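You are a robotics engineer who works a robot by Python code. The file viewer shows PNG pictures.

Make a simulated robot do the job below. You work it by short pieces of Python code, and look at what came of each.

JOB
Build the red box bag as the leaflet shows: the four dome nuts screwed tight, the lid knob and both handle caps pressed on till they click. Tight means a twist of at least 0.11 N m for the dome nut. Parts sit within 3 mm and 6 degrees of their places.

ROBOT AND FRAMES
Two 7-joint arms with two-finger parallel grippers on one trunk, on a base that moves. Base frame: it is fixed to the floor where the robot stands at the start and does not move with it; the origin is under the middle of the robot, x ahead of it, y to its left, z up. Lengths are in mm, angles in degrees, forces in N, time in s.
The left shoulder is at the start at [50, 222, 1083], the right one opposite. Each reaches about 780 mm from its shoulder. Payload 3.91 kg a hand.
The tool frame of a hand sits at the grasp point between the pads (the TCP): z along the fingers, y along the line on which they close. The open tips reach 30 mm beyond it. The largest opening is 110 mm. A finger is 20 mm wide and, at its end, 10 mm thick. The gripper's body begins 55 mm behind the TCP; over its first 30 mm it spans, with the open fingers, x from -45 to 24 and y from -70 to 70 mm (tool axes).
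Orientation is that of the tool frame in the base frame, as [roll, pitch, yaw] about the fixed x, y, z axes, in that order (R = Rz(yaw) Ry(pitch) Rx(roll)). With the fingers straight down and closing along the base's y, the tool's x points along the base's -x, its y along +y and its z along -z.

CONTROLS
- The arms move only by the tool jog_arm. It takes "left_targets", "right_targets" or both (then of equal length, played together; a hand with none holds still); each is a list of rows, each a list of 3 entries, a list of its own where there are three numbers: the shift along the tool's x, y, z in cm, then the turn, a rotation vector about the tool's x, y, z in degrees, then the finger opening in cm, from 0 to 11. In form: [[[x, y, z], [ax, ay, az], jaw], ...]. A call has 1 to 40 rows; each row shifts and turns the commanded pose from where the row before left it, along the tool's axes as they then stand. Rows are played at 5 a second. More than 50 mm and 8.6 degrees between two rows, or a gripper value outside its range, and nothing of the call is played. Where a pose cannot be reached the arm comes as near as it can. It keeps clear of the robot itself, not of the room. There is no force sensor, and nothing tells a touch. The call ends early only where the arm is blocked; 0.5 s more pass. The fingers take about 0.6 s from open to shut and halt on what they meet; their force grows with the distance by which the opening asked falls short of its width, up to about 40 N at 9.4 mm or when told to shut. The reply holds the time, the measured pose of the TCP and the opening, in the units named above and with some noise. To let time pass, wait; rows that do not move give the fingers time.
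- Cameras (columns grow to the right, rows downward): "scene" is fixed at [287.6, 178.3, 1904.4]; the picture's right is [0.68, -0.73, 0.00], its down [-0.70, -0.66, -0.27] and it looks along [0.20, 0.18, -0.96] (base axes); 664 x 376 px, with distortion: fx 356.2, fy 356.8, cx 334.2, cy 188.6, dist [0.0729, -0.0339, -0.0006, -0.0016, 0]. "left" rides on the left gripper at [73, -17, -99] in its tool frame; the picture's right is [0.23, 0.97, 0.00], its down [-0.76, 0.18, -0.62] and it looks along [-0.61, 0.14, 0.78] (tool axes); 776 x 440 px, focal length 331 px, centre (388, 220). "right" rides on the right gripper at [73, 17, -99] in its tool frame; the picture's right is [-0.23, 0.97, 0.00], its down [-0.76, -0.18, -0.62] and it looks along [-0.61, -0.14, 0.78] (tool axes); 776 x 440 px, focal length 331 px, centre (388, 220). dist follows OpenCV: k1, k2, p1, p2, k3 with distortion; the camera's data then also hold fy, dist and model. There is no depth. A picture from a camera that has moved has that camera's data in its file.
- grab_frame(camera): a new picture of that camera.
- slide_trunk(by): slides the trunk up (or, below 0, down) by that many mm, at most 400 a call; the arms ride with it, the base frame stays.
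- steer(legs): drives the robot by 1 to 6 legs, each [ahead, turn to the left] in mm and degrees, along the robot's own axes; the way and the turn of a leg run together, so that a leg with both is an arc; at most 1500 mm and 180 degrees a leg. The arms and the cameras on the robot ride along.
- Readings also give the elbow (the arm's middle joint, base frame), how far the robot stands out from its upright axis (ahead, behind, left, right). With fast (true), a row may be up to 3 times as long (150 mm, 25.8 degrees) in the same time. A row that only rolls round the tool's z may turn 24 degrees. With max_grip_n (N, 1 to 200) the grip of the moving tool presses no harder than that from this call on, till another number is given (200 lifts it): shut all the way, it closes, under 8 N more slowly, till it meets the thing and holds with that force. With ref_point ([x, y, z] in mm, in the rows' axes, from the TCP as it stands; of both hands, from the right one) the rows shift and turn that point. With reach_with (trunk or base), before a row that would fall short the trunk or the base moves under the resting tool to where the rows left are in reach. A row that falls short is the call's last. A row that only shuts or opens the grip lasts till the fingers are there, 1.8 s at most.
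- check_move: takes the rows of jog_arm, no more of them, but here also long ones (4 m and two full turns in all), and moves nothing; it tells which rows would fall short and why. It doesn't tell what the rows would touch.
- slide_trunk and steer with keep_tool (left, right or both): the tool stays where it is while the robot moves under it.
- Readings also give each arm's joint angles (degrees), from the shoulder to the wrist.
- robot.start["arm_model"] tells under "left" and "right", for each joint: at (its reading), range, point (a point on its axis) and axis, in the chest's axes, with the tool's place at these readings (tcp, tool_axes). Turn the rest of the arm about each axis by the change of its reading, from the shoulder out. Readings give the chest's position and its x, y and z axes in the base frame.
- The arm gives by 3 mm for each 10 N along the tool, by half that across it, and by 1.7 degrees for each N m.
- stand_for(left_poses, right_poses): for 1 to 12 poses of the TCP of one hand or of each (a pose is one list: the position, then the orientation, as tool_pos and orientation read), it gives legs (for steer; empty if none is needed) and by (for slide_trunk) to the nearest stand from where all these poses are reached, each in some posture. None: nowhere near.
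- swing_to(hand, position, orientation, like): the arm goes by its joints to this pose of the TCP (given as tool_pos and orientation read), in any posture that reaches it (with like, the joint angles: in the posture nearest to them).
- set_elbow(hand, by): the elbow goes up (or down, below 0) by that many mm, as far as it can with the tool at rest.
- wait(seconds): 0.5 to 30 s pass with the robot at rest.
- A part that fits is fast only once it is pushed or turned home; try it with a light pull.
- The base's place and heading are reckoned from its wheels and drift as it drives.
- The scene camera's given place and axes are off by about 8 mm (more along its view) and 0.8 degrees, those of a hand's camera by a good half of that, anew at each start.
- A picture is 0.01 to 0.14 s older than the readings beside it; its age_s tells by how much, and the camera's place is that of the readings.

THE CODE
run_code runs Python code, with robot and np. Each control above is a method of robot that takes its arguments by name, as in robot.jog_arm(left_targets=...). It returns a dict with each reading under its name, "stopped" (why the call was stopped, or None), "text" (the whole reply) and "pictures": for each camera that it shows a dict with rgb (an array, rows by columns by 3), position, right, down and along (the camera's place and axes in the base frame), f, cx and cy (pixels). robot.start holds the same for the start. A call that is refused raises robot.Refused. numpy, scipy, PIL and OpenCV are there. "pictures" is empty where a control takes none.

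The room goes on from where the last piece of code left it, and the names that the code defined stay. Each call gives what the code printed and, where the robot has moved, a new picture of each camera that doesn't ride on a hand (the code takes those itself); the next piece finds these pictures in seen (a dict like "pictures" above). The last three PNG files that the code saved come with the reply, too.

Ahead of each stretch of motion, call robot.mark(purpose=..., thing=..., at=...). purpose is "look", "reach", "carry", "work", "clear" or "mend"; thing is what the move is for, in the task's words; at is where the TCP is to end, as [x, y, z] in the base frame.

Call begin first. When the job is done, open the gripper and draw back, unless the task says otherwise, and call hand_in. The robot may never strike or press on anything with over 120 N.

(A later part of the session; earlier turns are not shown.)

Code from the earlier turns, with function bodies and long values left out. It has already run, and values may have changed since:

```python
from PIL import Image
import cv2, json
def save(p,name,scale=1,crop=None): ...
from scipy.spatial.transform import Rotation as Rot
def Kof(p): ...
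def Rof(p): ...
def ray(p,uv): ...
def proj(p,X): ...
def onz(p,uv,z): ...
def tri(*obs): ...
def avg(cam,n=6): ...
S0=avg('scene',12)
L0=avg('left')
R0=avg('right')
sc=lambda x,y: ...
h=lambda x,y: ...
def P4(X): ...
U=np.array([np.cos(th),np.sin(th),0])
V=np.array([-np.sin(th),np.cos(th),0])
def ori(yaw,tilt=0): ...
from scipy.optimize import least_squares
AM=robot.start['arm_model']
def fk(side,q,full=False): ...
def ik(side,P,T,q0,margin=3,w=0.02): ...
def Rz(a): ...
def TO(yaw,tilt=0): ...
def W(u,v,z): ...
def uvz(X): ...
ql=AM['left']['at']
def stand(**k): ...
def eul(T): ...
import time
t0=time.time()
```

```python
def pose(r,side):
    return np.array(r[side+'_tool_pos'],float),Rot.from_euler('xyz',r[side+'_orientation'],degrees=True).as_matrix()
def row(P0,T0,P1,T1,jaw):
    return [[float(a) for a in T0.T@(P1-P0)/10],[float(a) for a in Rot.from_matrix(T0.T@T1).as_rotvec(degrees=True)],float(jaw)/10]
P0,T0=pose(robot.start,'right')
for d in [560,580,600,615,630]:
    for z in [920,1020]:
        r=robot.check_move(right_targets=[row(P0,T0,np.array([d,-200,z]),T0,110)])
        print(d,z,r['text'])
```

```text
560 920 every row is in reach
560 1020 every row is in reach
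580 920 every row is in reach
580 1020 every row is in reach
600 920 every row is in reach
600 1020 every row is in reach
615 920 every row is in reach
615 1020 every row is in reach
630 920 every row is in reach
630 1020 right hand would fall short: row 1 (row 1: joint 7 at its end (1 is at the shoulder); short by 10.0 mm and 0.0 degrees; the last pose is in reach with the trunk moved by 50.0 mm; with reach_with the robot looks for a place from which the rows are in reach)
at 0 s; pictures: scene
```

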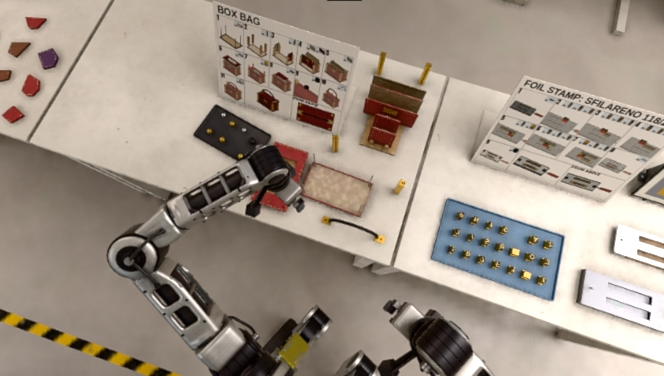

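```python
def fl(a): return [round(float(x),2) for x in a]
robot.mark(purpose='reach',thing='box bag parts on the table',at=fl(W(631,256,1170)))
r=robot.steer(legs=[[0,65.3],[385,0],[0,-41.2]])
print(r['text'])
S1=avg('scene',8);L1=avg('left');R1=avg('right')
save(S1,'s.png',2.4);save(np.rot90(L1['rgb'],2),'l.png',2);save(np.rot90(R1['rgb'],2),'r.png',2)
```

```text
clock: 9.4
left_tool_pos: [-64.6, 831.2, 1073.3]
left_orientation: [-179.9, 0.0, -115.5]
left_gripper_width: 110.1
left_joint angles: [-10.7, 116.9, 23.5, 97.5, 117.9, -96.9, 17.3]
left_elbow: [-246.2, 609.4, 1218.2]
right_tool_pos: [297.5, 625.0, 1170.6]
right_orientation: [179.9, 0.0, -115.6]
right_gripper_width: 110.0
right_joint angles: [118.1, 9.6, -69.4, 84.6, -61.9, 115.2, -93.4]
right_elbow: [514.8, 484.8, 1229.7]
trunk travel left (down, up): [-325.0, 157.0]
robot x, y, heading: [152.0, 319.6, 64.4]
stands out: [417.0, 293.0, 552.0, 319.0]
chest position: [151.7, 316.0, 1083.6]
chest axes: [[0.4303, 0.9027, 0.0], [-0.9027, 0.4303, 0.0], [0.0, 0.0, 1.0]]
stopped in leg 2: the robot was blocked (the scanner: something stands in the base's way); the commanded pose is now the measured one
at 9 s; pictures: scene, s.png, l.png, r.png
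```

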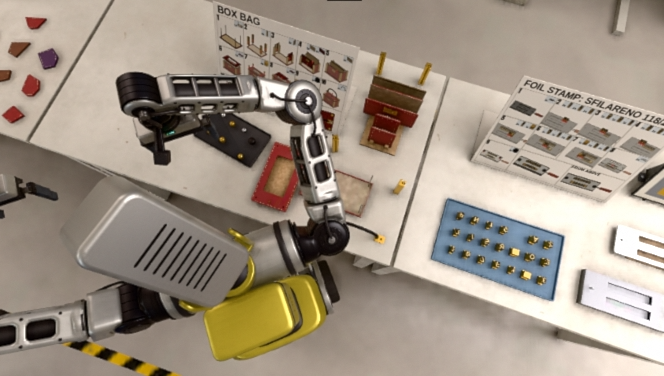

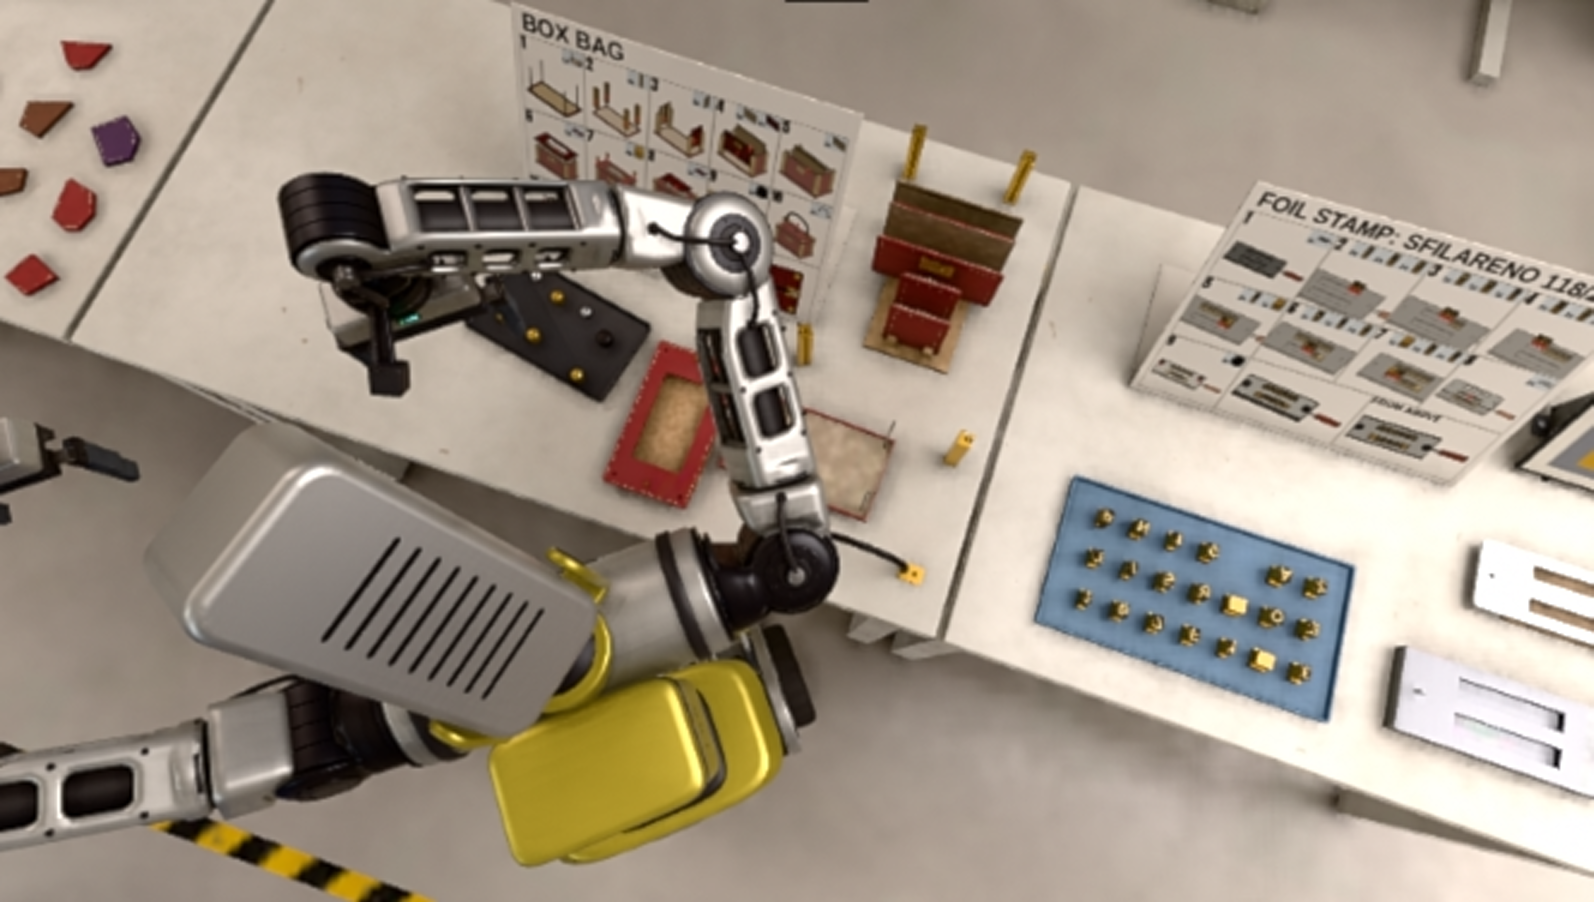

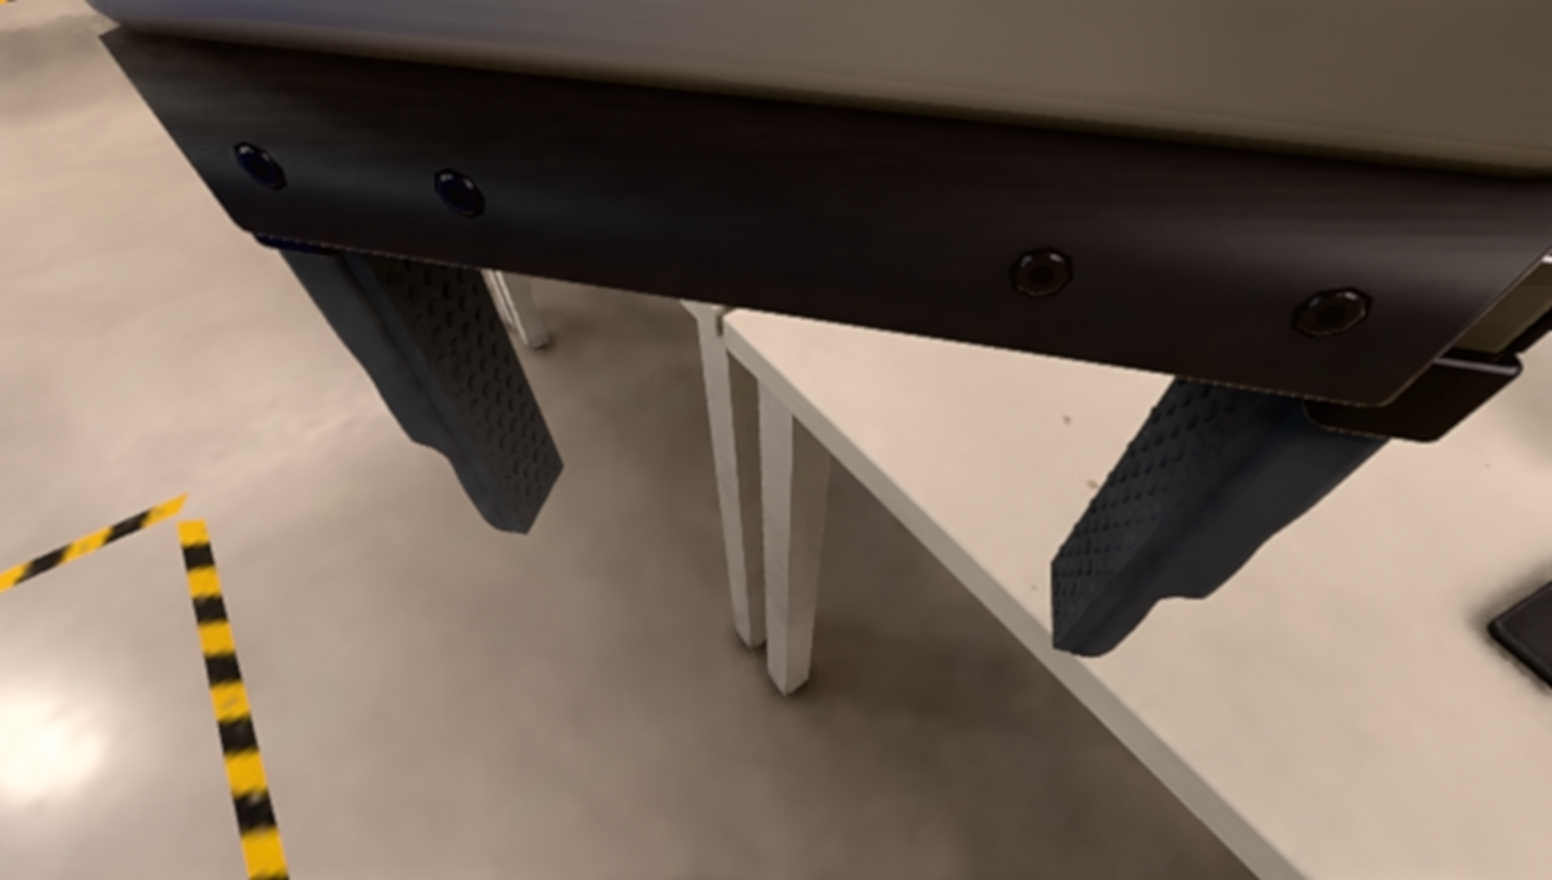

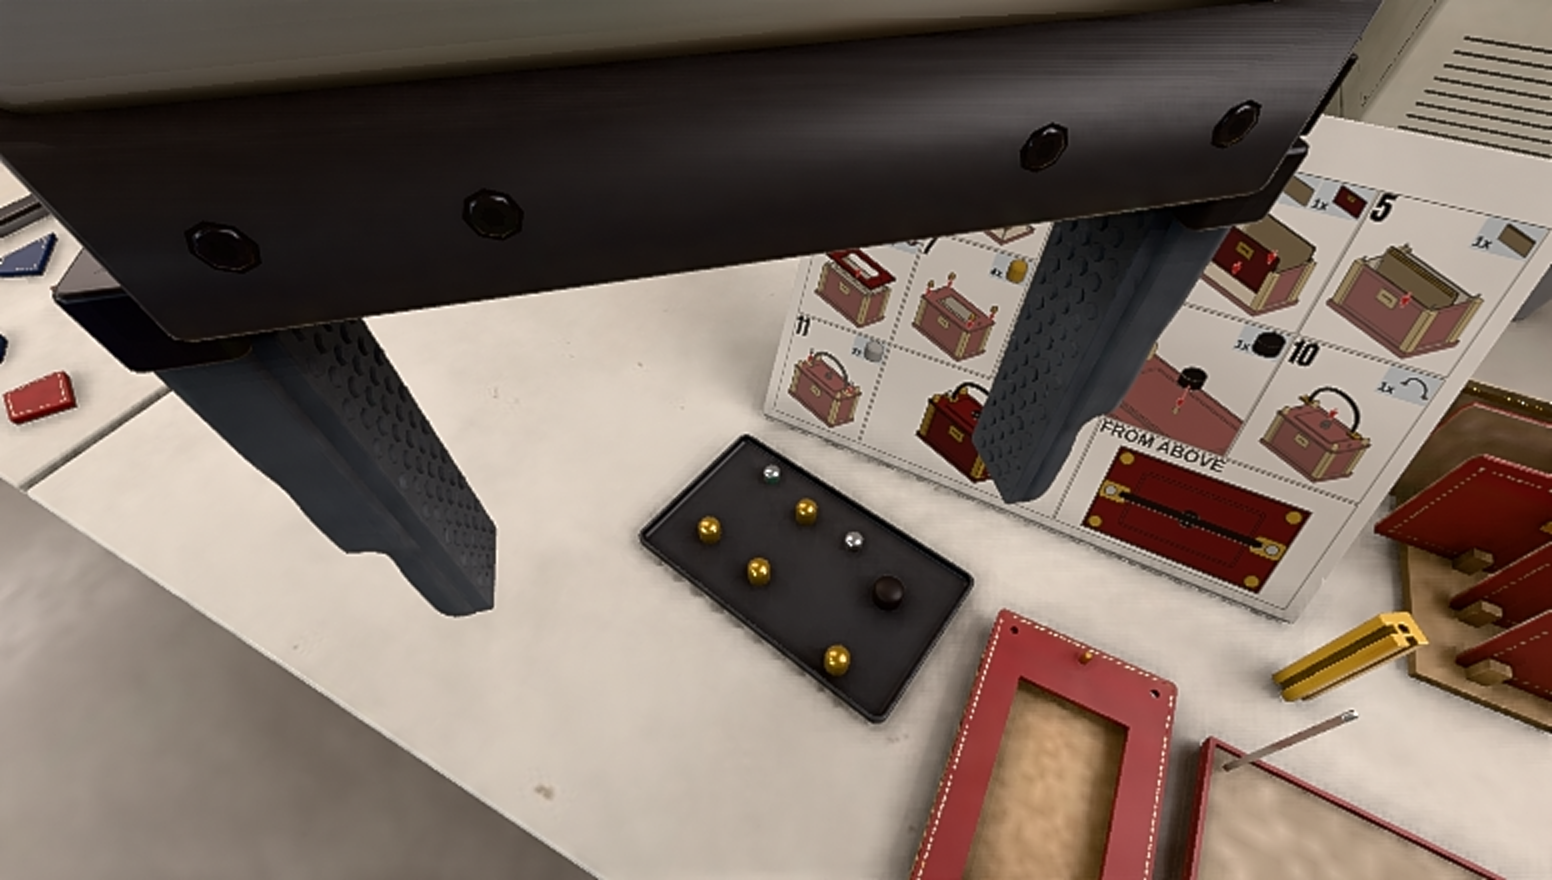

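```python
save(np.rot90(R1['rgb'],2),'r.png',5,(530,70,776,320))
save(np.rot90(R1['rgb'],2),'r2.png',7,(590,190,776,400))
for P in [[300,-100,-200],[450,-200,-200],[620,-200,-200]]:
    for q0 in [[60,30,-60,60,-90,100,-120],[60,30,-60,60,90,-100,30],[60,60,-40,60,60,-100,0]]:
        q,e=ik('right',np.array(P),TO(0),q0); print(P,q,round(e,1),fk('right',q,True)[2][3])
for P in [[300,100,-200],[450,200,-200],[620,200,-200]]:
    for q0 in [ql,[60,30,60,60,-90,-100,30],[60,30,60,60,90,100,30],[60,30,60,60,-90,100,30]]:
        q,e=ik('left',np.array(P),TO(0),q0); print('L',P,q,round(e,1),fk('left',q,True)[2][3])
```

```text
[300, -100, -200] [  63.    33.3  -65.2  131.2 -101.7  111.1  -89.2] 0.0 [ 284.3 -370.3 -110.1]
[300, -100, -200] [  62.1   32.9  -64.3  131.2   77.9 -112.    90.6] 0.0 [ 283.4 -368.8 -113.9]
[300, -100, -200] [  62.1   32.9  -64.3  131.2   77.9 -112.    90.6] 0.0 [ 283.4 -368.8 -113.9]
[450, -200, -200] [  67.6   42.9  -62.1  101.7 -103.9  104.8 -127. ] 0.0 [ 266.3 -411.7  -79. ]
[450, -200, -200] [  66.    42.2  -59.9  101.7   75.  -106.1   52.7] 0.0 [ 266.  -409.4  -85. ]
[450, -200, -200] [  59.6   38.8  -50.7  101.7   69.5 -112.    50.7] 0.0 [ 264.7 -396.8 -111.3]
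[620, -200, -200] [  83.8   14.2  -72.2   35.  -106.8   94.2 -160.8] 0.0 [ 342.1 -276.7  -25.5]
[620, -200, -200] [ 83.5  14.1 -71.1  35.   72.1 -94.6  19.1] 0.0 [ 342.1 -276.3  -26.8]
[620, -200, -200] [  78.    11.1  -50.    35.    52.  -100.2   16.2] 0.0 [ 341.2 -264.4  -48.6]
L [300, 100, -200] [-63.  144.   60.9 133.1  98.1 -64.2  89.9] 13.4 [278.1 383.  105.3]
L [300, 100, -200] [136.4 -20.  144.  141.  -97.2 -66.9 -96.2] 159.7 [257.4 131.4 194.2]
L [300, 100, -200] [136.4 -20.  144.  141.   82.8  66.9  83.7] 159.7 [257.5 131.4 194.2]
L [300, 100, -200] [  -8.8  -10.8    2.7  141.  -161.   112.   169. ] 153.6 [  25.1  167.5 -292.2]
L [450, 200, -200] [-58.5 144.   44.8 101.7 112.2 -62.1  50. ] 0.0 [269.8 385.7 117.9]
L [450, 200, -200] [  78.3  -20.    71.7   53.3  -74.4 -112.   -31.2] 116.2 [331.5 138.3 -51.7]
L [450, 200, -200] [122.  -20.  144.   88.2  56.1  68.  136.8] 66.8 [299.3 131.4 136.4]
L [450, 200, -200] [  23.3    5.8    4.2  110.1 -161.   112.   169. ] 120.6 [ 185.2  253.6 -264. ]
L [620, 200, -200] [-63.  144.   46.7  81.7 115.8 -53.5  32.8] 87.8 [278.4 385.4 101. ]
L [620, 200, -200] [ 80.7 -17.4  60.9  35.  -63.3 -97.2 -13.6] 0.0 [337.  149.8 -37. ]
L [620, 200, -200] [ 83.9 -18.8  72.7  35.1 105.9  94.  165.1] 0.0 [337.  144.6 -24.5]
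L [620, 200, -200] [  86.5    1.   -15.2    5.  -161.    93.5  169. ] 45.9 [348.3 222.2   1.1]
at 9 s; pictures: r.png, r2.png
```

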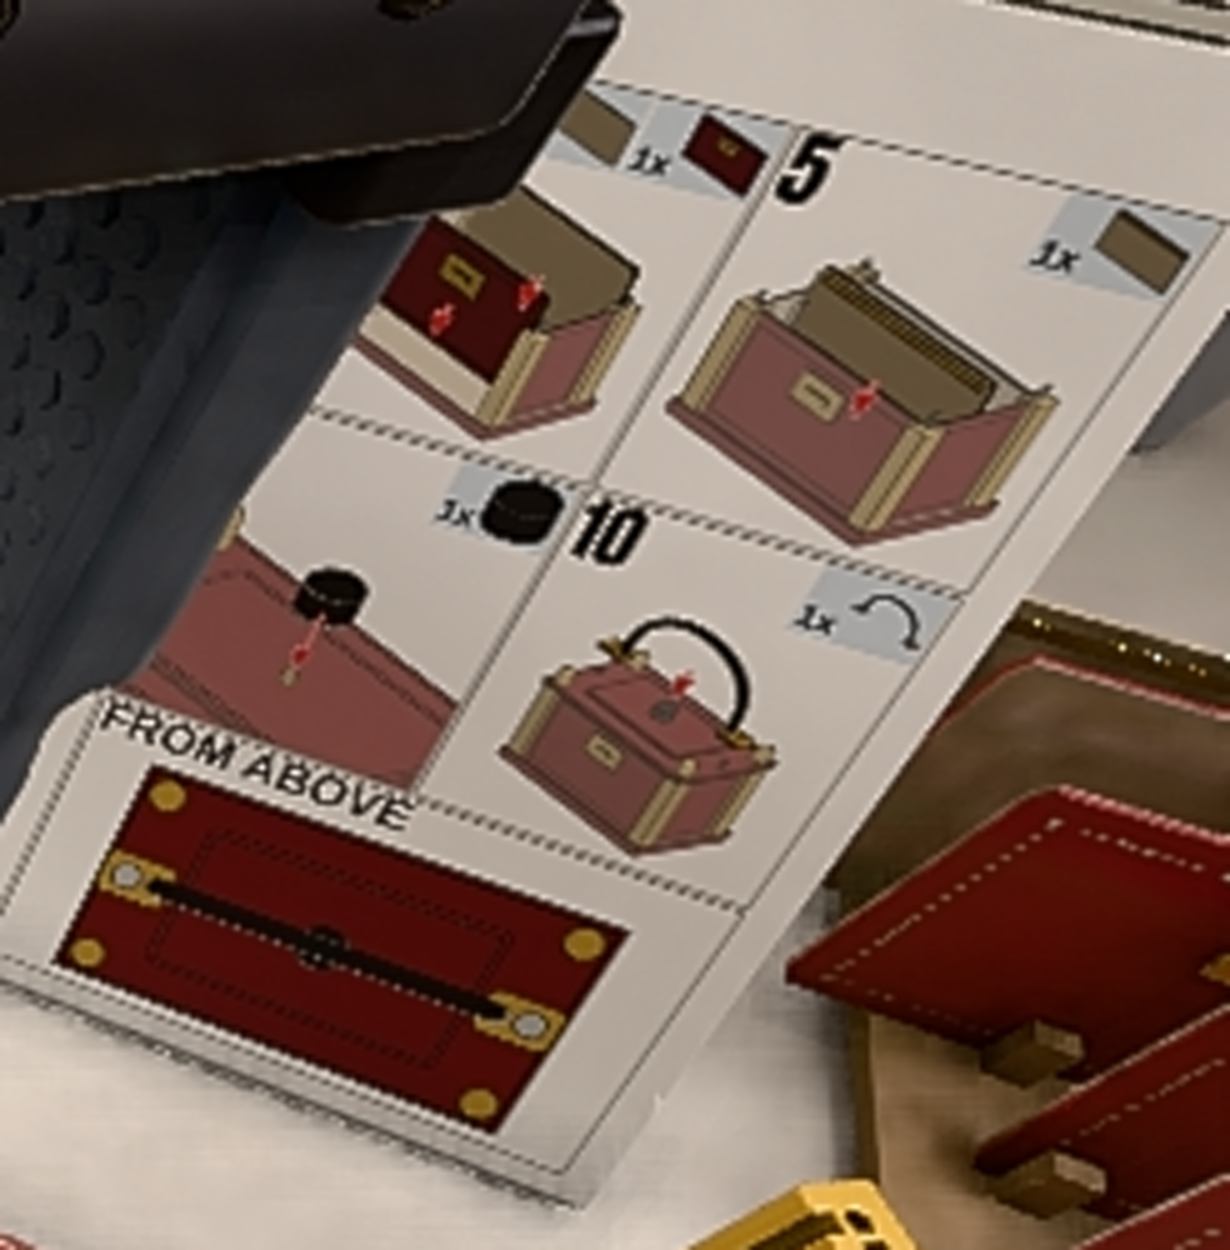

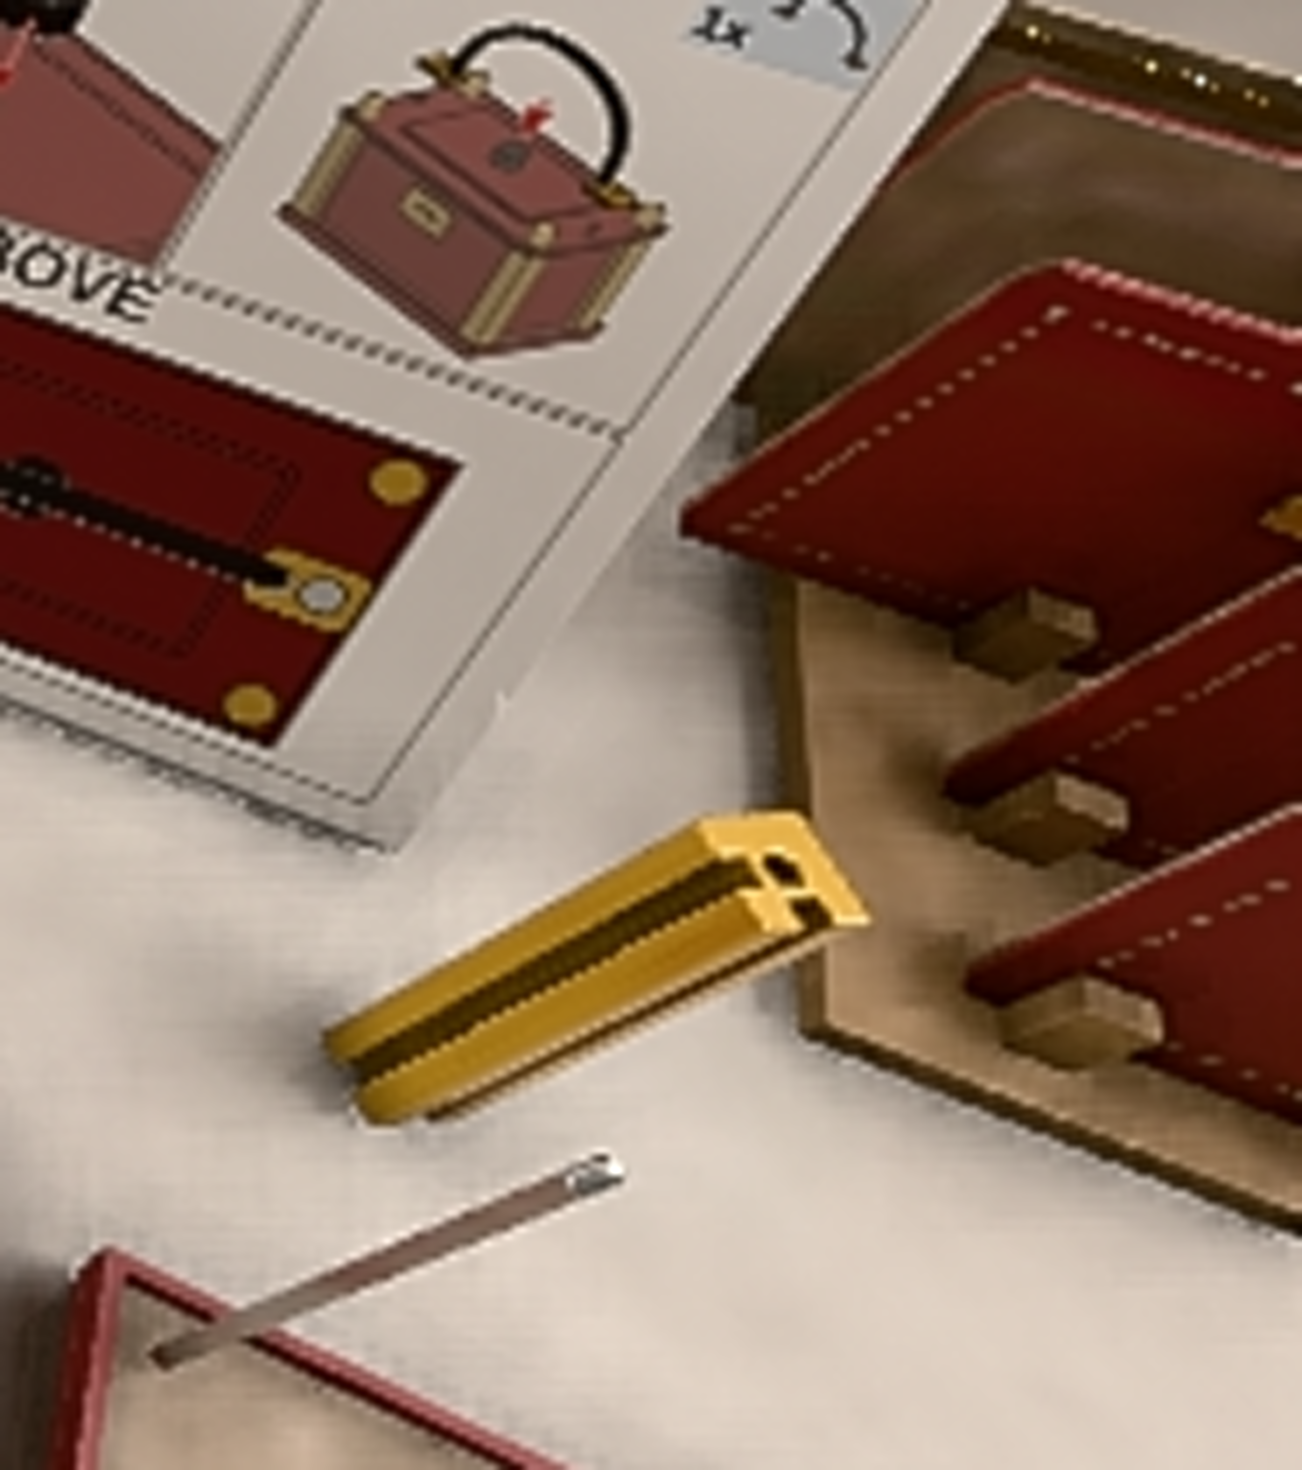

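```python
def shot(side,n=4):
    rs=[robot.grab_frame(camera=side) for i in range(n)]
    ps=[r['pictures'][side] for r in rs]
    p=dict(ps[-1]); p['rgb']=np.mean([q['rgb'].astype(float) for q in ps],0).round().astype(np.uint8)
    for k in ['position','right','down','along']: p[k]=np.mean([q[k] for q in ps],0)
    p['side']=side
    p['sd']=np.std([q['position'] for q in ps],0)
    return p,rs
p,rs=shot('right',6)
print(rs[0].keys(),p['sd'])
for r in rs: print(r['pictures']['right']['position'],r['pictures']['right']['along']*1000)
P0,T0=pose(robot.start,'right'); print(T0.T@(R0['position']-P0),(Rof(R0)@T0)*1000)
P0,T0=pose(robot.start,'left'); print(T0.T@(L0['position']-P0),(Rof(L0)@T0)*1000)
print(AM['left']['tool_axes'])
```

```text
dict_keys(['stopped', 'text', 'taken', 'pictures']) [0. 0. 0.]
[ 250.6  565.6 1269.1] [ 388.4  489.1 -781.1]
[ 250.6  565.6 1269.1] [ 388.4  489.1 -781.1]
[ 250.6  565.6 1269.1] [ 388.4  489.1 -781.1]
[ 250.6  565.6 1269.1] [ 388.4  489.1 -781.1]
[ 250.6  565.6 1269.1] [ 388.4  489.1 -781.1]
[ 250.6  565.6 1269.1] [ 388.4  489.1 -781.1]
[ 72.2  17.6 -98.4] [[-227.1  973.8   -0.3]
 [-762.  -178.  -622.6]
 [-606.3 -141.1  782.7]]
[ 74.4 -18.5 -98.6] [[ 228.2  973.6   -0. ]
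 [-760.6  178.3 -624.2]
 [-607.8  142.5  781.2]]
[[-1.0, -0.0004, -0.0002], [-0.0004, 1.0, 0.0001], [0.0002, 0.0001, -1.0]]
at 9 s; pictures: none, as the robot has not moved
```

```python
a=rs[0]['pictures']['right']['rgb'].astype(float);b=rs[1]['pictures']['right']['rgb'].astype(float)
print(np.std(a-b))
print(repr(rs[0]['pictures']['right']['position'].tolist()),rs[0]['pictures']['right']['right'].tolist(),rs[0]['pictures']['right']['f'])
def nominal(side):
    s=1 if side=='right' else -1
    c=np.array([73,17.*s,-99]); al=-c/np.linalg.norm(c)
    return c
def toolcam(side):
    s=1 if side=='right' else -1
    Rm=np.array([[-.2277*s,.9737,0],[-.7613,-.1780*s,-.6235],[-.6071,-.1420*s,.7818]])
    u_,_,vt=np.linalg.svd(Rm);Rm=u_@vt
    return dict(position=np.array([73,17.*s,-99]),right=Rm[0],down=Rm[1],along=Rm[2],f=330.7,cx=388.,cy=220.)
def crop(p,c,half,scale,pts=None,lines=None,gamma=1,grid=0):
    hx,hy=(half,half) if np.isscalar(half) else half
    x0=int(round(c[0]-hx));y0=int(round(c[1]-hy))
    M=np.array([[scale,0,-(x0-.5)*scale-.5],[0,scale,-(y0-.5)*scale-.5]])
    im=cv2.warpAffine(p['rgb'],M,(int(2*hx*scale),int(2*hy*scale)),flags=cv2.INTER_CUBIC)
    if gamma!=1: im=(255*(im/255.)**gamma).astype(np.uint8)
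    f=lambda q:tuple(int(round(a*16)) for a in (M[:,:2]@np.array(q)+M[:,2]))
    if grid:
        for x in range(-(-x0//grid)*grid,int(x0+2*hx),grid):
            X=f((x,0))[0]//16; cv2.line(im,(X,0),(X,8),(0,255,255),1); cv2.putText(im,str(x),(X-12,20),0,.4,(0,255,255),1)
            for y in range(-(-y0//grid)*grid,int(y0+2*hy),grid): cv2.circle(im,f((x,y)),16,(0,255,255),-1,cv2.LINE_AA,4)
        for y in range(-(-y0//grid)*grid,int(y0+2*hy),grid):
            Y=f((0,y))[1]//16; cv2.line(im,(0,Y),(8,Y),(0,255,255),1); cv2.putText(im,str(y),(10,Y+4),0,.4,(0,255,255),1)
    if lines is not None:
        for a,b in lines: cv2.line(im,f(a),f(b),(0,255,0),1,cv2.LINE_AA,4)
    if pts is not None:
        for q in np.array(pts).reshape(-1,2): cv2.circle(im,f(q),40,(0,255,0),1,cv2.LINE_AA,4)
    return im
def show(name,*ims):
    H=max(i.shape[0] for i in ims)
    Image.fromarray(np.hstack([np.pad(i,((0,H-i.shape[0]),(0,4),(0,0))) for i in ims])).save(name)
for side,p in [('right',R1),('left',L1)]:
    tc=toolcam(side); ims=[]
    for sy in [-1,1]:
        pts=proj(tc,[[10,55*sy,30],[-10,55*sy,30],[10,65*sy,30]]);print(side,pts)
        ims.append(crop(p,pts.mean(0)+[0,15],45,8,pts,gamma=.6,grid=10))
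    show(side+'.png',*ims)
```

```text
1.1615958695382744
[250.6, 565.6, 1269.1] [-0.7819, 0.6235, 0.0017] 330.7
right [[264.5 176.5]
 [283.1 210.9]
 [244.3 180.8]]
right [[515.  123. ]
 [514.8 165.6]
 [540.7 117.5]]
left [[261.  123. ]
 [261.2 165.6]
 [235.3 117.5]]
left [[511.5 176.5]
 [492.9 210.9]
 [531.7 180.8]]
at 9 s; pictures: right.png, left.png
```

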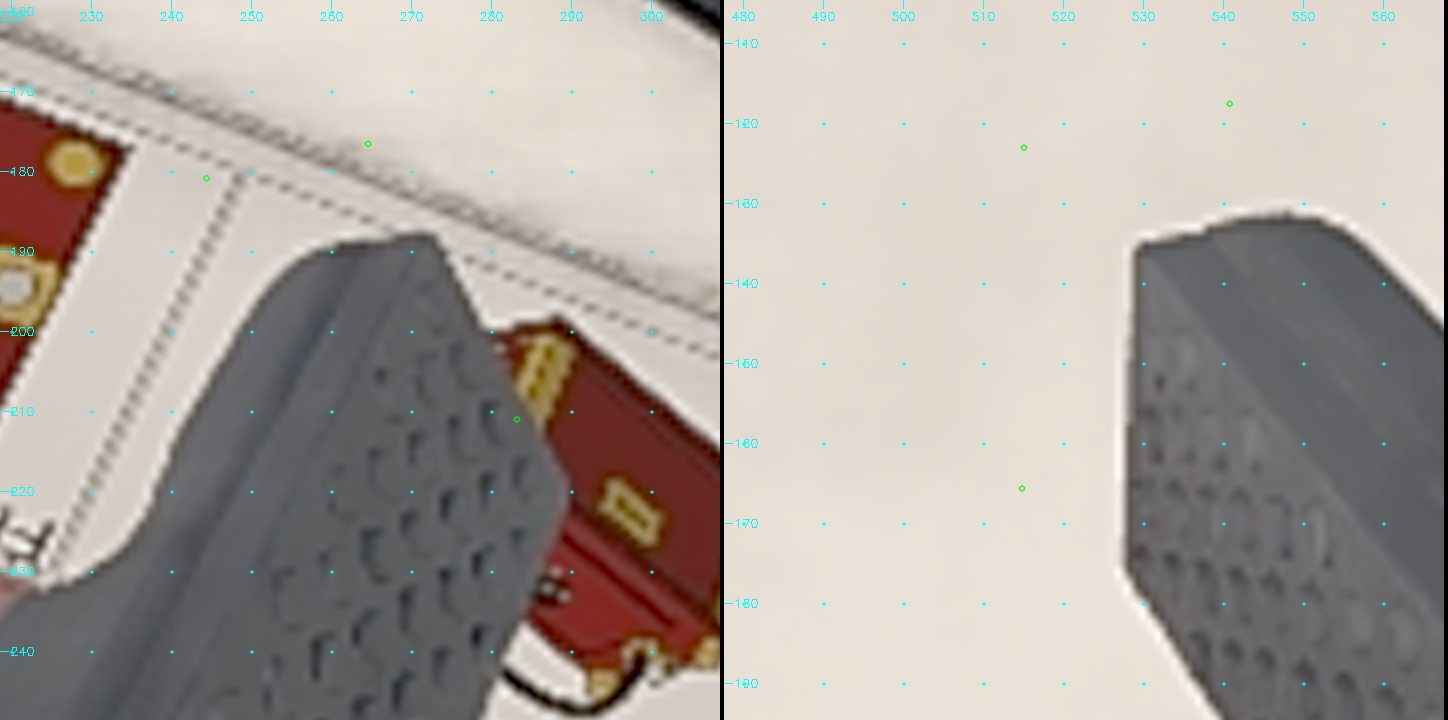

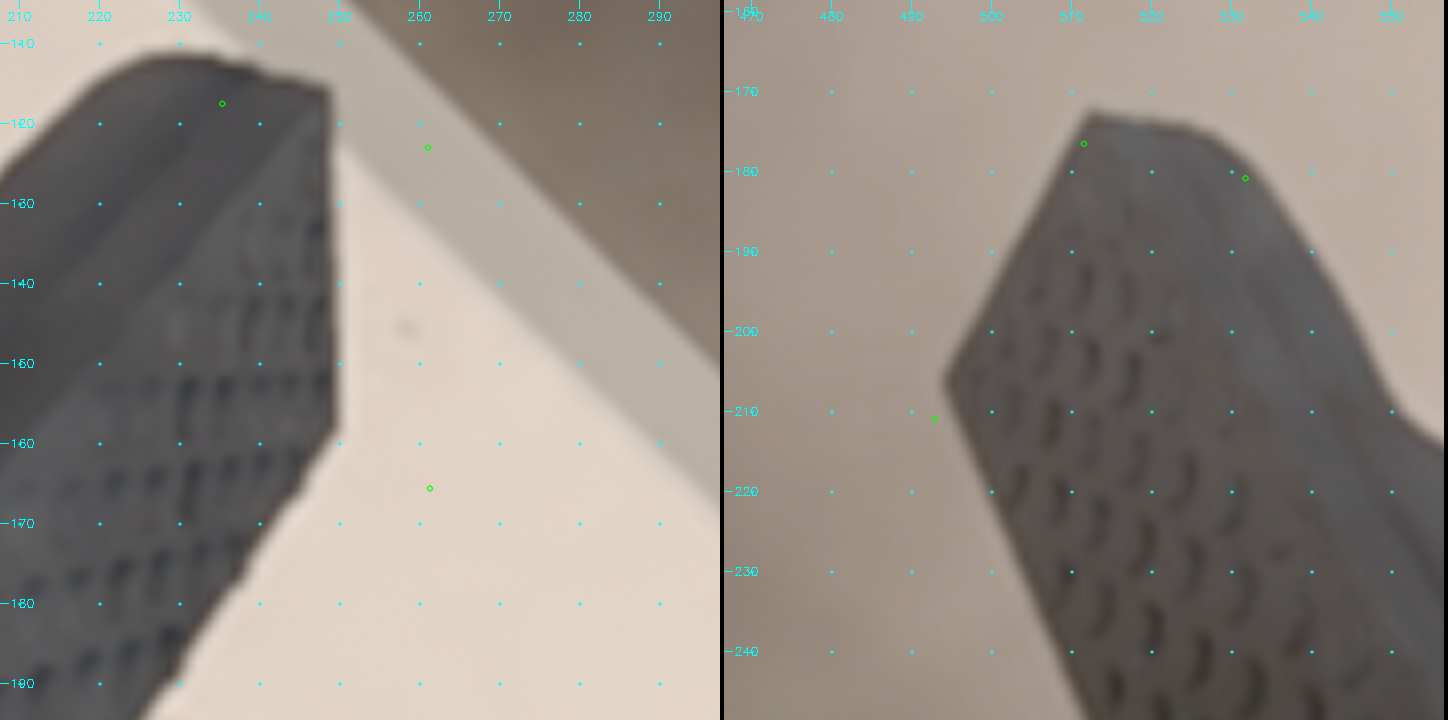

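```python
from scipy.spatial.transform import Slerp
TC={s:toolcam(s) for s in ['left','right']}
def tool_from_cam(p):
    tc=TC[p['side']]; u_,_,vt=np.linalg.svd(Rof(p)); Rc=u_@vt
    T=Rc.T@Rof(tc); return np.array(p['position'])-T@tc['position'],T
def cur(side):
    p=robot.grab_frame(camera=side)['pictures'][side]; p['side']=side
    return tool_from_cam(p)
JAW={'left':110.,'right':110.}
def TT(yaw,tilt=0): return TO(yaw+24.2,tilt)
def mkrows(side,wps,step=40,ang=7.5,start=None,ease=True,smooth=0):
    # wps: list of (P,T,jaw)
    P,T=start if start is not None else cur(side)
    Ps=[P];Ts=[T];Js=[JAW[side]]
    for w in wps:
        Ps.append(np.array(w[0],float));Ts.append(w[1] if w[1] is not None else Ts[-1]);Js.append(w[2] if len(w)>2 and w[2] is not None else Js[-1])
    s=[0]
    for i in range(1,len(Ps)):
        st=wps[i-1][3] if len(wps[i-1])>3 else step
        rv=Rot.from_matrix(Ts[i-1].T@Ts[i]).magnitude()*180/np.pi
        s.append(s[-1]+max(np.linalg.norm(Ps[i]-Ps[i-1])/st,rv/ang,1e-3))
    s=np.array(s);L=s[-1]
    if ease and L>2:
        n=int(np.ceil(L+1.2)); v=np.ones(n); v[0]=.5; v[-1]=.3
        t=np.cumsum(v)/v.sum()*L
    else:
        n=max(1,int(np.ceil(L-1e-6))); t=np.arange(1,n+1)/n*L
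    t=np.minimum(t,L)
    PP=np.array([np.interp(t,s,np.array(Ps)[:,k]) for k in range(3)]).T
    TS=Slerp(s,Rot.from_matrix(Ts))(t).as_matrix(); JJ=np.interp(t,s,Js)
    for k in range(smooth):
        Q=np.vstack([P,PP]); PP[:-1]=.25*Q[:-2]+.5*Q[1:-1]+.25*Q[2:]
    rows=[]
    for p_,t_,j in zip(PP,TS,JJ):
        rows.append(row(P,T,p_,t_,j));P,T=p_,t_
    return rows
LOG=[]
def rep(r,side):
    P,T=cur(side); Pr,Tr=pose(r,side); LOG.append((side,P,T,Pr,Tr))
    e=Rot.from_matrix(TT(0).T@T).as_euler('zyx',degrees=True)
    print(side,'uvz',np.round(uvz(P),2).tolist(),'yaw %.2f'%yawof(T),'z-axis',np.round(uvz(T[:,2]),4).tolist(),'w',r[side+'_gripper_width'],'q',r[side+'_joint angles'],'elb',uvz(r[side+'_elbow']).round(),'chestz',r['chest position'][2],'t',r['clock'],'STOP '+str(r['stopped']) if r['stopped'] else '')
def yawof(T):
    y=uvz(T[:,1]); return np.degrees(np.arctan2(-y[0],y[1]))
def go(side,wps,check=True,grip=None,**k):
    rows=mkrows(side,wps,**k)
    if check:
        for_chk=robot.check_move(**{side+'_targets':rows[:40]})
        if 'every row is in reach' not in for_chk['text']:
            print(for_chk['text']); raise RuntimeError('reach')
    for i in range(0,len(rows),40):
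        kw={side+'_targets':rows[i:i+40]}
        if grip: kw['max_grip_n']=grip
        r=robot.jog_arm(**kw)
        if r['stopped']: break
    JAW[side]=rows[-1][2]*10
    rep(r,side); global LAST; LAST=r
    return r
PIC={}
def snap(name,side,n=4):
    p,_=shot(side,n); PIC[name]=p; return p
for nm,p,s in [('L0',L0,'left'),('R0',R0,'right'),('R1',R1,'right'),('L1',L1,'left')]: p['side']=s; PIC[nm]=p
robot.mark(purpose='reach',thing='corner post (far left one)',at=fl(W(1050,129,910)))
r=robot.slide_trunk(by=75); rep(r,'right'); print(r['robot x, y, heading'],r['chest position'])
r=go('right',[(W(660,200,1110),TT(15),80)])
p=snap('A','right'); save(np.rot90(p['rgb'],2),'r.png',2)
print(r['pictures'].keys())
```

```text
right uvz [528.24, 449.83, 1244.37] yaw 40.42 z-axis [-0.0017, -0.0007, -1.0] w 110.0 q [118.0, 9.7, -69.6, 84.7, -61.9, 115.0, -93.5] elb [ 666.  232. 1302.] chestz 1158.4 t 10.9 
[152.0, 319.6, 64.4] [152.4, 316.2, 1158.4]
right uvz [659.32, 195.84, 1110.84] yaw 15.13 z-axis [-0.001, 0.0037, -1.0] w 79.9 q [119.1, 75.7, -86.9, 132.1, -62.7, 107.5, -93.8] elb [ 693.  -75. 1202.] chestz 1158.3 t 13.8 
dict_keys([])
at 14 s; pictures: scene, r.png
```

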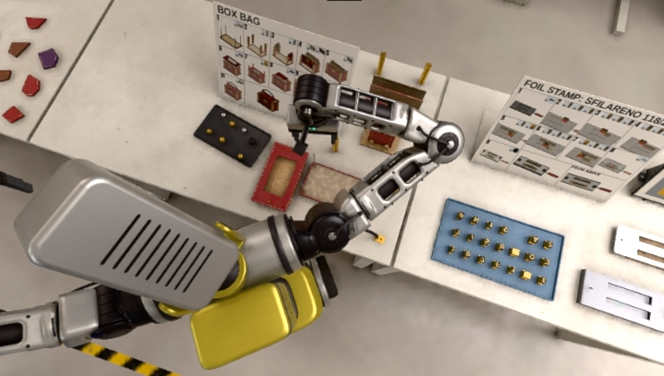

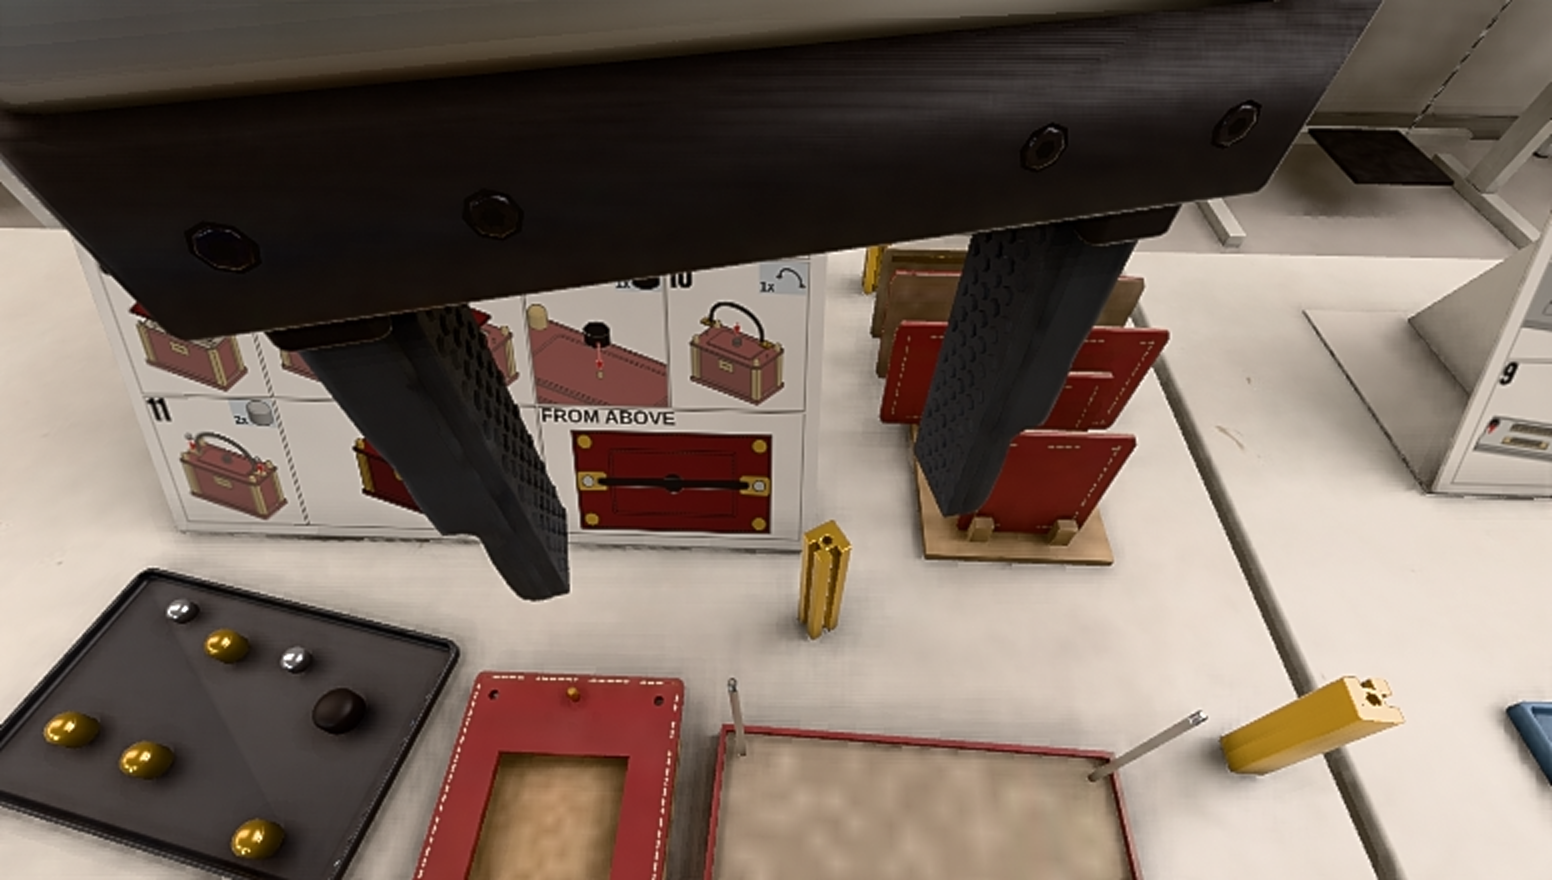

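```python
for s,P,T,Pr,Tr in LOG: print(s,Pr-P,np.round(Rot.from_matrix(T.T@Tr).as_rotvec(degrees=True),2).tolist())
hr=lambda x,y:(775-((x+.5)/2-.5),439-((y+.5)/2-.5))
A=PIC['A']
def T3(*obs):
    X,e=tri(*obs); print(uvz(X),e); return X
T3((R1,hr(1014,629)),(A,hr(493,694)))
T3((R1,hr(1155,692)),(A,hr(658,701)))
T3((R1,hr(1127,457)),(A,hr(585,441)))
T3((R1,hr(1293,517)),(A,hr(759,446)))
T3((R1,hr(1251,581)),(A,hr(758,524)))
T3((R1,hr(1094,521)),(A,hr(591,519)))
T3((R1,hr(1354,714)),(A,hr(732,682)))
T3((R1,hr(1227,767)),(A,hr(741,752)))
T3((R1,hr(1404,628)),(A,hr(827,540)))
T3((R1,hr(1292,622)),(A,hr(800,552)))
T3((R1,hr(1382,192+5)),(S0,sc(593,211)))
# leaflet top right corner from scene ray on the leaflet plane
```

```text
right [-0.1 -2.  -0.9] [-0.07, 0.0, 0.22]
right [-1.6 -0.7 -1.5] [0.12, -0.0, 0.03]
[694.3 351.9 839.2] [0.9, 1.2]
[694.  261.1 838.6] [0.9, 1.0]
[832.8 319.5 888.7] [0.9, 1.0]
[832.4 211.7 888. ] [1.2, 1.4]
[805.6 212.  840.6] [1.1, 1.2]
[805.1 320.4 841.5] [1.1, 1.3]
[670.6 213.1 943. ] [2.0, 2.2]
[670.7 214.4 832.5] [1.4, 1.5]
[749.6 172.9 919.9] [1.5, 1.6]
[787.  184.5 838.5] [1.4, 1.5]
[ 916.3  262.3 1061.2] [2.7, 1.2]
at 14 s; pictures: none, as the robot has not moved
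```

```python
for i in range(3):
    r=robot.wait(seconds=.5); p=robot.grab_frame(camera='right')['pictures']['right'];p['side']='right'
    P,T=tool_from_cam(p)
    d=cv2.phaseCorrelate(cv2.cvtColor(A['rgb'],cv2.COLOR_RGB2GRAY)[:130].astype(np.float32),cv2.cvtColor(p['rgb'],cv2.COLOR_RGB2GRAY)[:130].astype(np.float32))
    print(r['clock'],r['right_tool_pos'],r['right_orientation'],P.round(2).tolist(),np.round(eul(T),2).tolist(),r['chest position'],r['robot x, y, heading'],r['right_joint angles'],np.round(d[0],2).tolist())
print(tool_from_cam(A))
```

```text
14.3 [519.4, 448.2, 1109.3] [179.9, 0.0, -140.7] [521.11, 448.87, 1110.83] [179.79, -0.01, -140.69] [152.4, 316.0, 1158.3] [152.0, 319.6, 64.4] [119.1, 75.7, -86.9, 132.1, -62.7, 107.5, -93.8] [0.05, 0.62]
14.8 [519.4, 448.2, 1109.3] [179.9, 0.0, -140.7] [521.01, 448.88, 1110.83] [179.79, -0.01, -140.67] [152.4, 316.0, 1158.3] [152.0, 319.6, 64.4] [119.1, 75.7, -86.9, 132.1, -62.7, 107.5, -93.8] [0.04, 0.6]
15.3 [519.4, 448.2, 1109.3] [179.9, 0.0, -140.7] [521.01, 448.88, 1110.83] [179.79, -0.01, -140.67] [152.4, 316.0, 1158.3] [152.0, 319.6, 64.4] [119.1, 75.7, -86.9, 132.1, -62.7, 107.5, -93.8] [0.05, 0.6]
(array([ 521.1,  448.9, 1110.8]), array([[-0.8, -0.6, -0. ],
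       [-0.6,  0.8,  0. ],
       [ 0. ,  0. , -1. ]]))
at 15 s; pictures: scene
```

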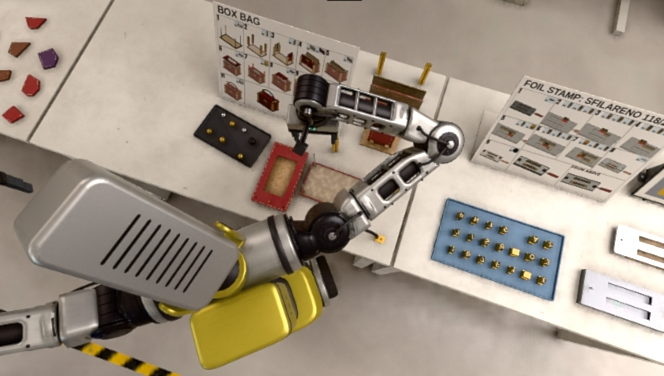

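```python
r=go('right',[(W(800,85,1110),TT(7,8),70),(W(985,70,1075),TT(0,20),60)],smooth=2)
p=snap('B','right'); save(np.rot90(p['rgb'],2),'r.png',2)
for s,P,T,Pr,Tr in LOG[-1:]: print(s,Pr-P,np.round(Rot.from_matrix(T.T@Tr).as_rotvec(degrees=True),2).tolist())
```

```text
right uvz [982.86, 70.32, 1077.39] yaw -0.50 z-axis [0.3462, -0.0076, -0.9381] w 60.2 q [107.7, 80.3, -93.0, 79.2, -102.7, 89.1, -142.0] elb [ 689.  -89. 1183.] chestz 1160.3 t 18.2 
right [ 0.2  0.5 -2.2] [0.07, 0.06, -0.1]
at 18 s; pictures: scene, r.png
```

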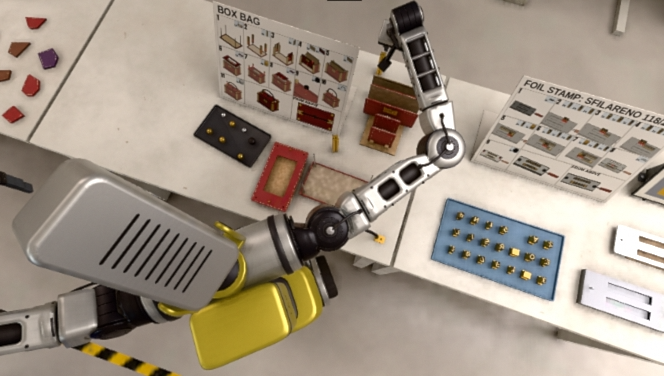

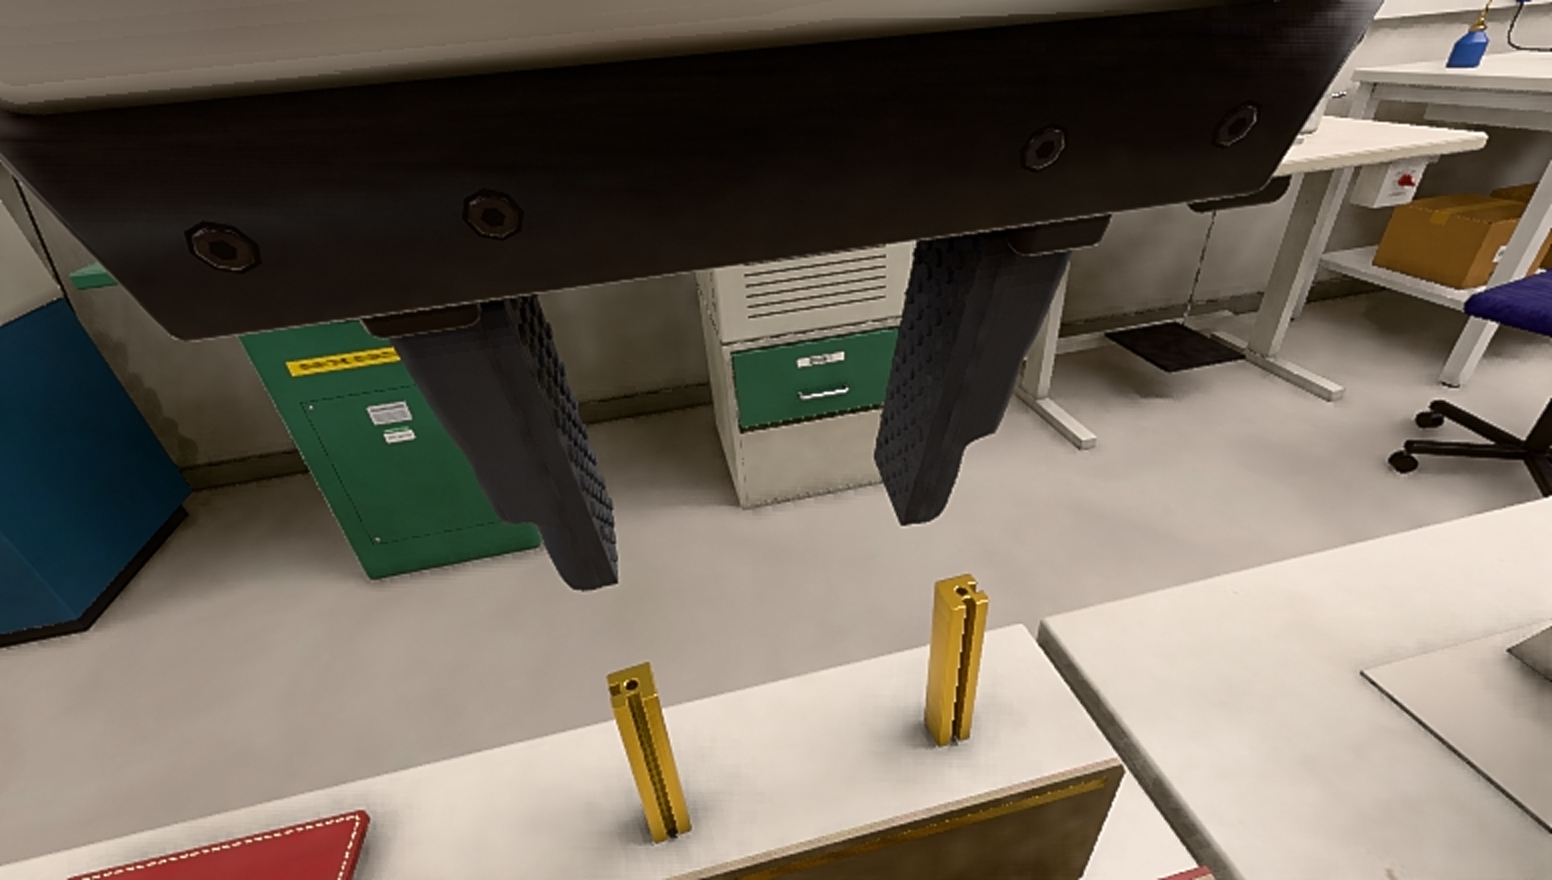

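```python
B=PIC['B']
def gray(p): return cv2.cvtColor(p['rgb'],cv2.COLOR_RGB2GRAY)
def handmask(p,w):
    side=p['side'];tc=TC[side]; m=np.full((440,776),255,np.uint8)
    poly=np.array([[0,300],[130,335],[690,258],[776,255],[776,440],[0,440]])
    if side=='left': poly=np.c_[775-poly[:,0],poly[:,1]-30]; poly[-2:,1]=440
    cv2.fillPoly(m,[poly],0)
    for s in [-1,1]:
        c=[[x,s*(w/2+y),z] for x in [-17,17] for y,z in [(-7,37),(17,37),(-7,-55),(35,-55)]]
        cv2.fillPoly(m,[cv2.convexHull(proj(tc,c).astype(np.int32))],0)
    return m
sift=cv2.SIFT_create(contrastThreshold=0.02,enable_precise_upscale=True)
def feats(p,w):
    k,d=sift.detectAndCompute(gray(p),handmask(p,w)); p['kp']=np.array([a.pt for a in k]);p['de']=d
for n,w in [('R1',110),('A',80),('B',60)]: feats(PIC[n],w)
def match(a,b,tol=6):
    ms=cv2.BFMatcher().knnMatch(a['de'],b['de'],k=2); out=[]
    for m,n in ms:
        if m.distance<.8*n.distance:
            X,e=tri((a,a['kp'][m.queryIdx]),(b,b['kp'][m.trainIdx]))
            if max(e)<tol and (X-a['position'])@a['along']>60 and -50<X[2]<1300: out.append((a['kp'][m.queryIdx],b['kp'][m.trainIdx],X,e))
    return out
for x,y in [('R1','A'),('A','B'),('R1','B')]:
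    o=match(PIC[x],PIC[y]); print(x,y,len(o),np.median([a[3] for a in o],0) if o else '')
show('r.png',crop(B,hr(960,660),(30,55),10,grid=10),crop(B,hr(650,750),(30,55),10,grid=10))
show('r2.png',crop(A,hr(825,580),(25,40),12,grid=10),crop(A,hr(1310,720),(55,40),8,grid=10))
```

```text
R1 A 29 [1.4 1.5]
A B 0 
R1 B 0
at 18 s; pictures: r.png, r2.png
```

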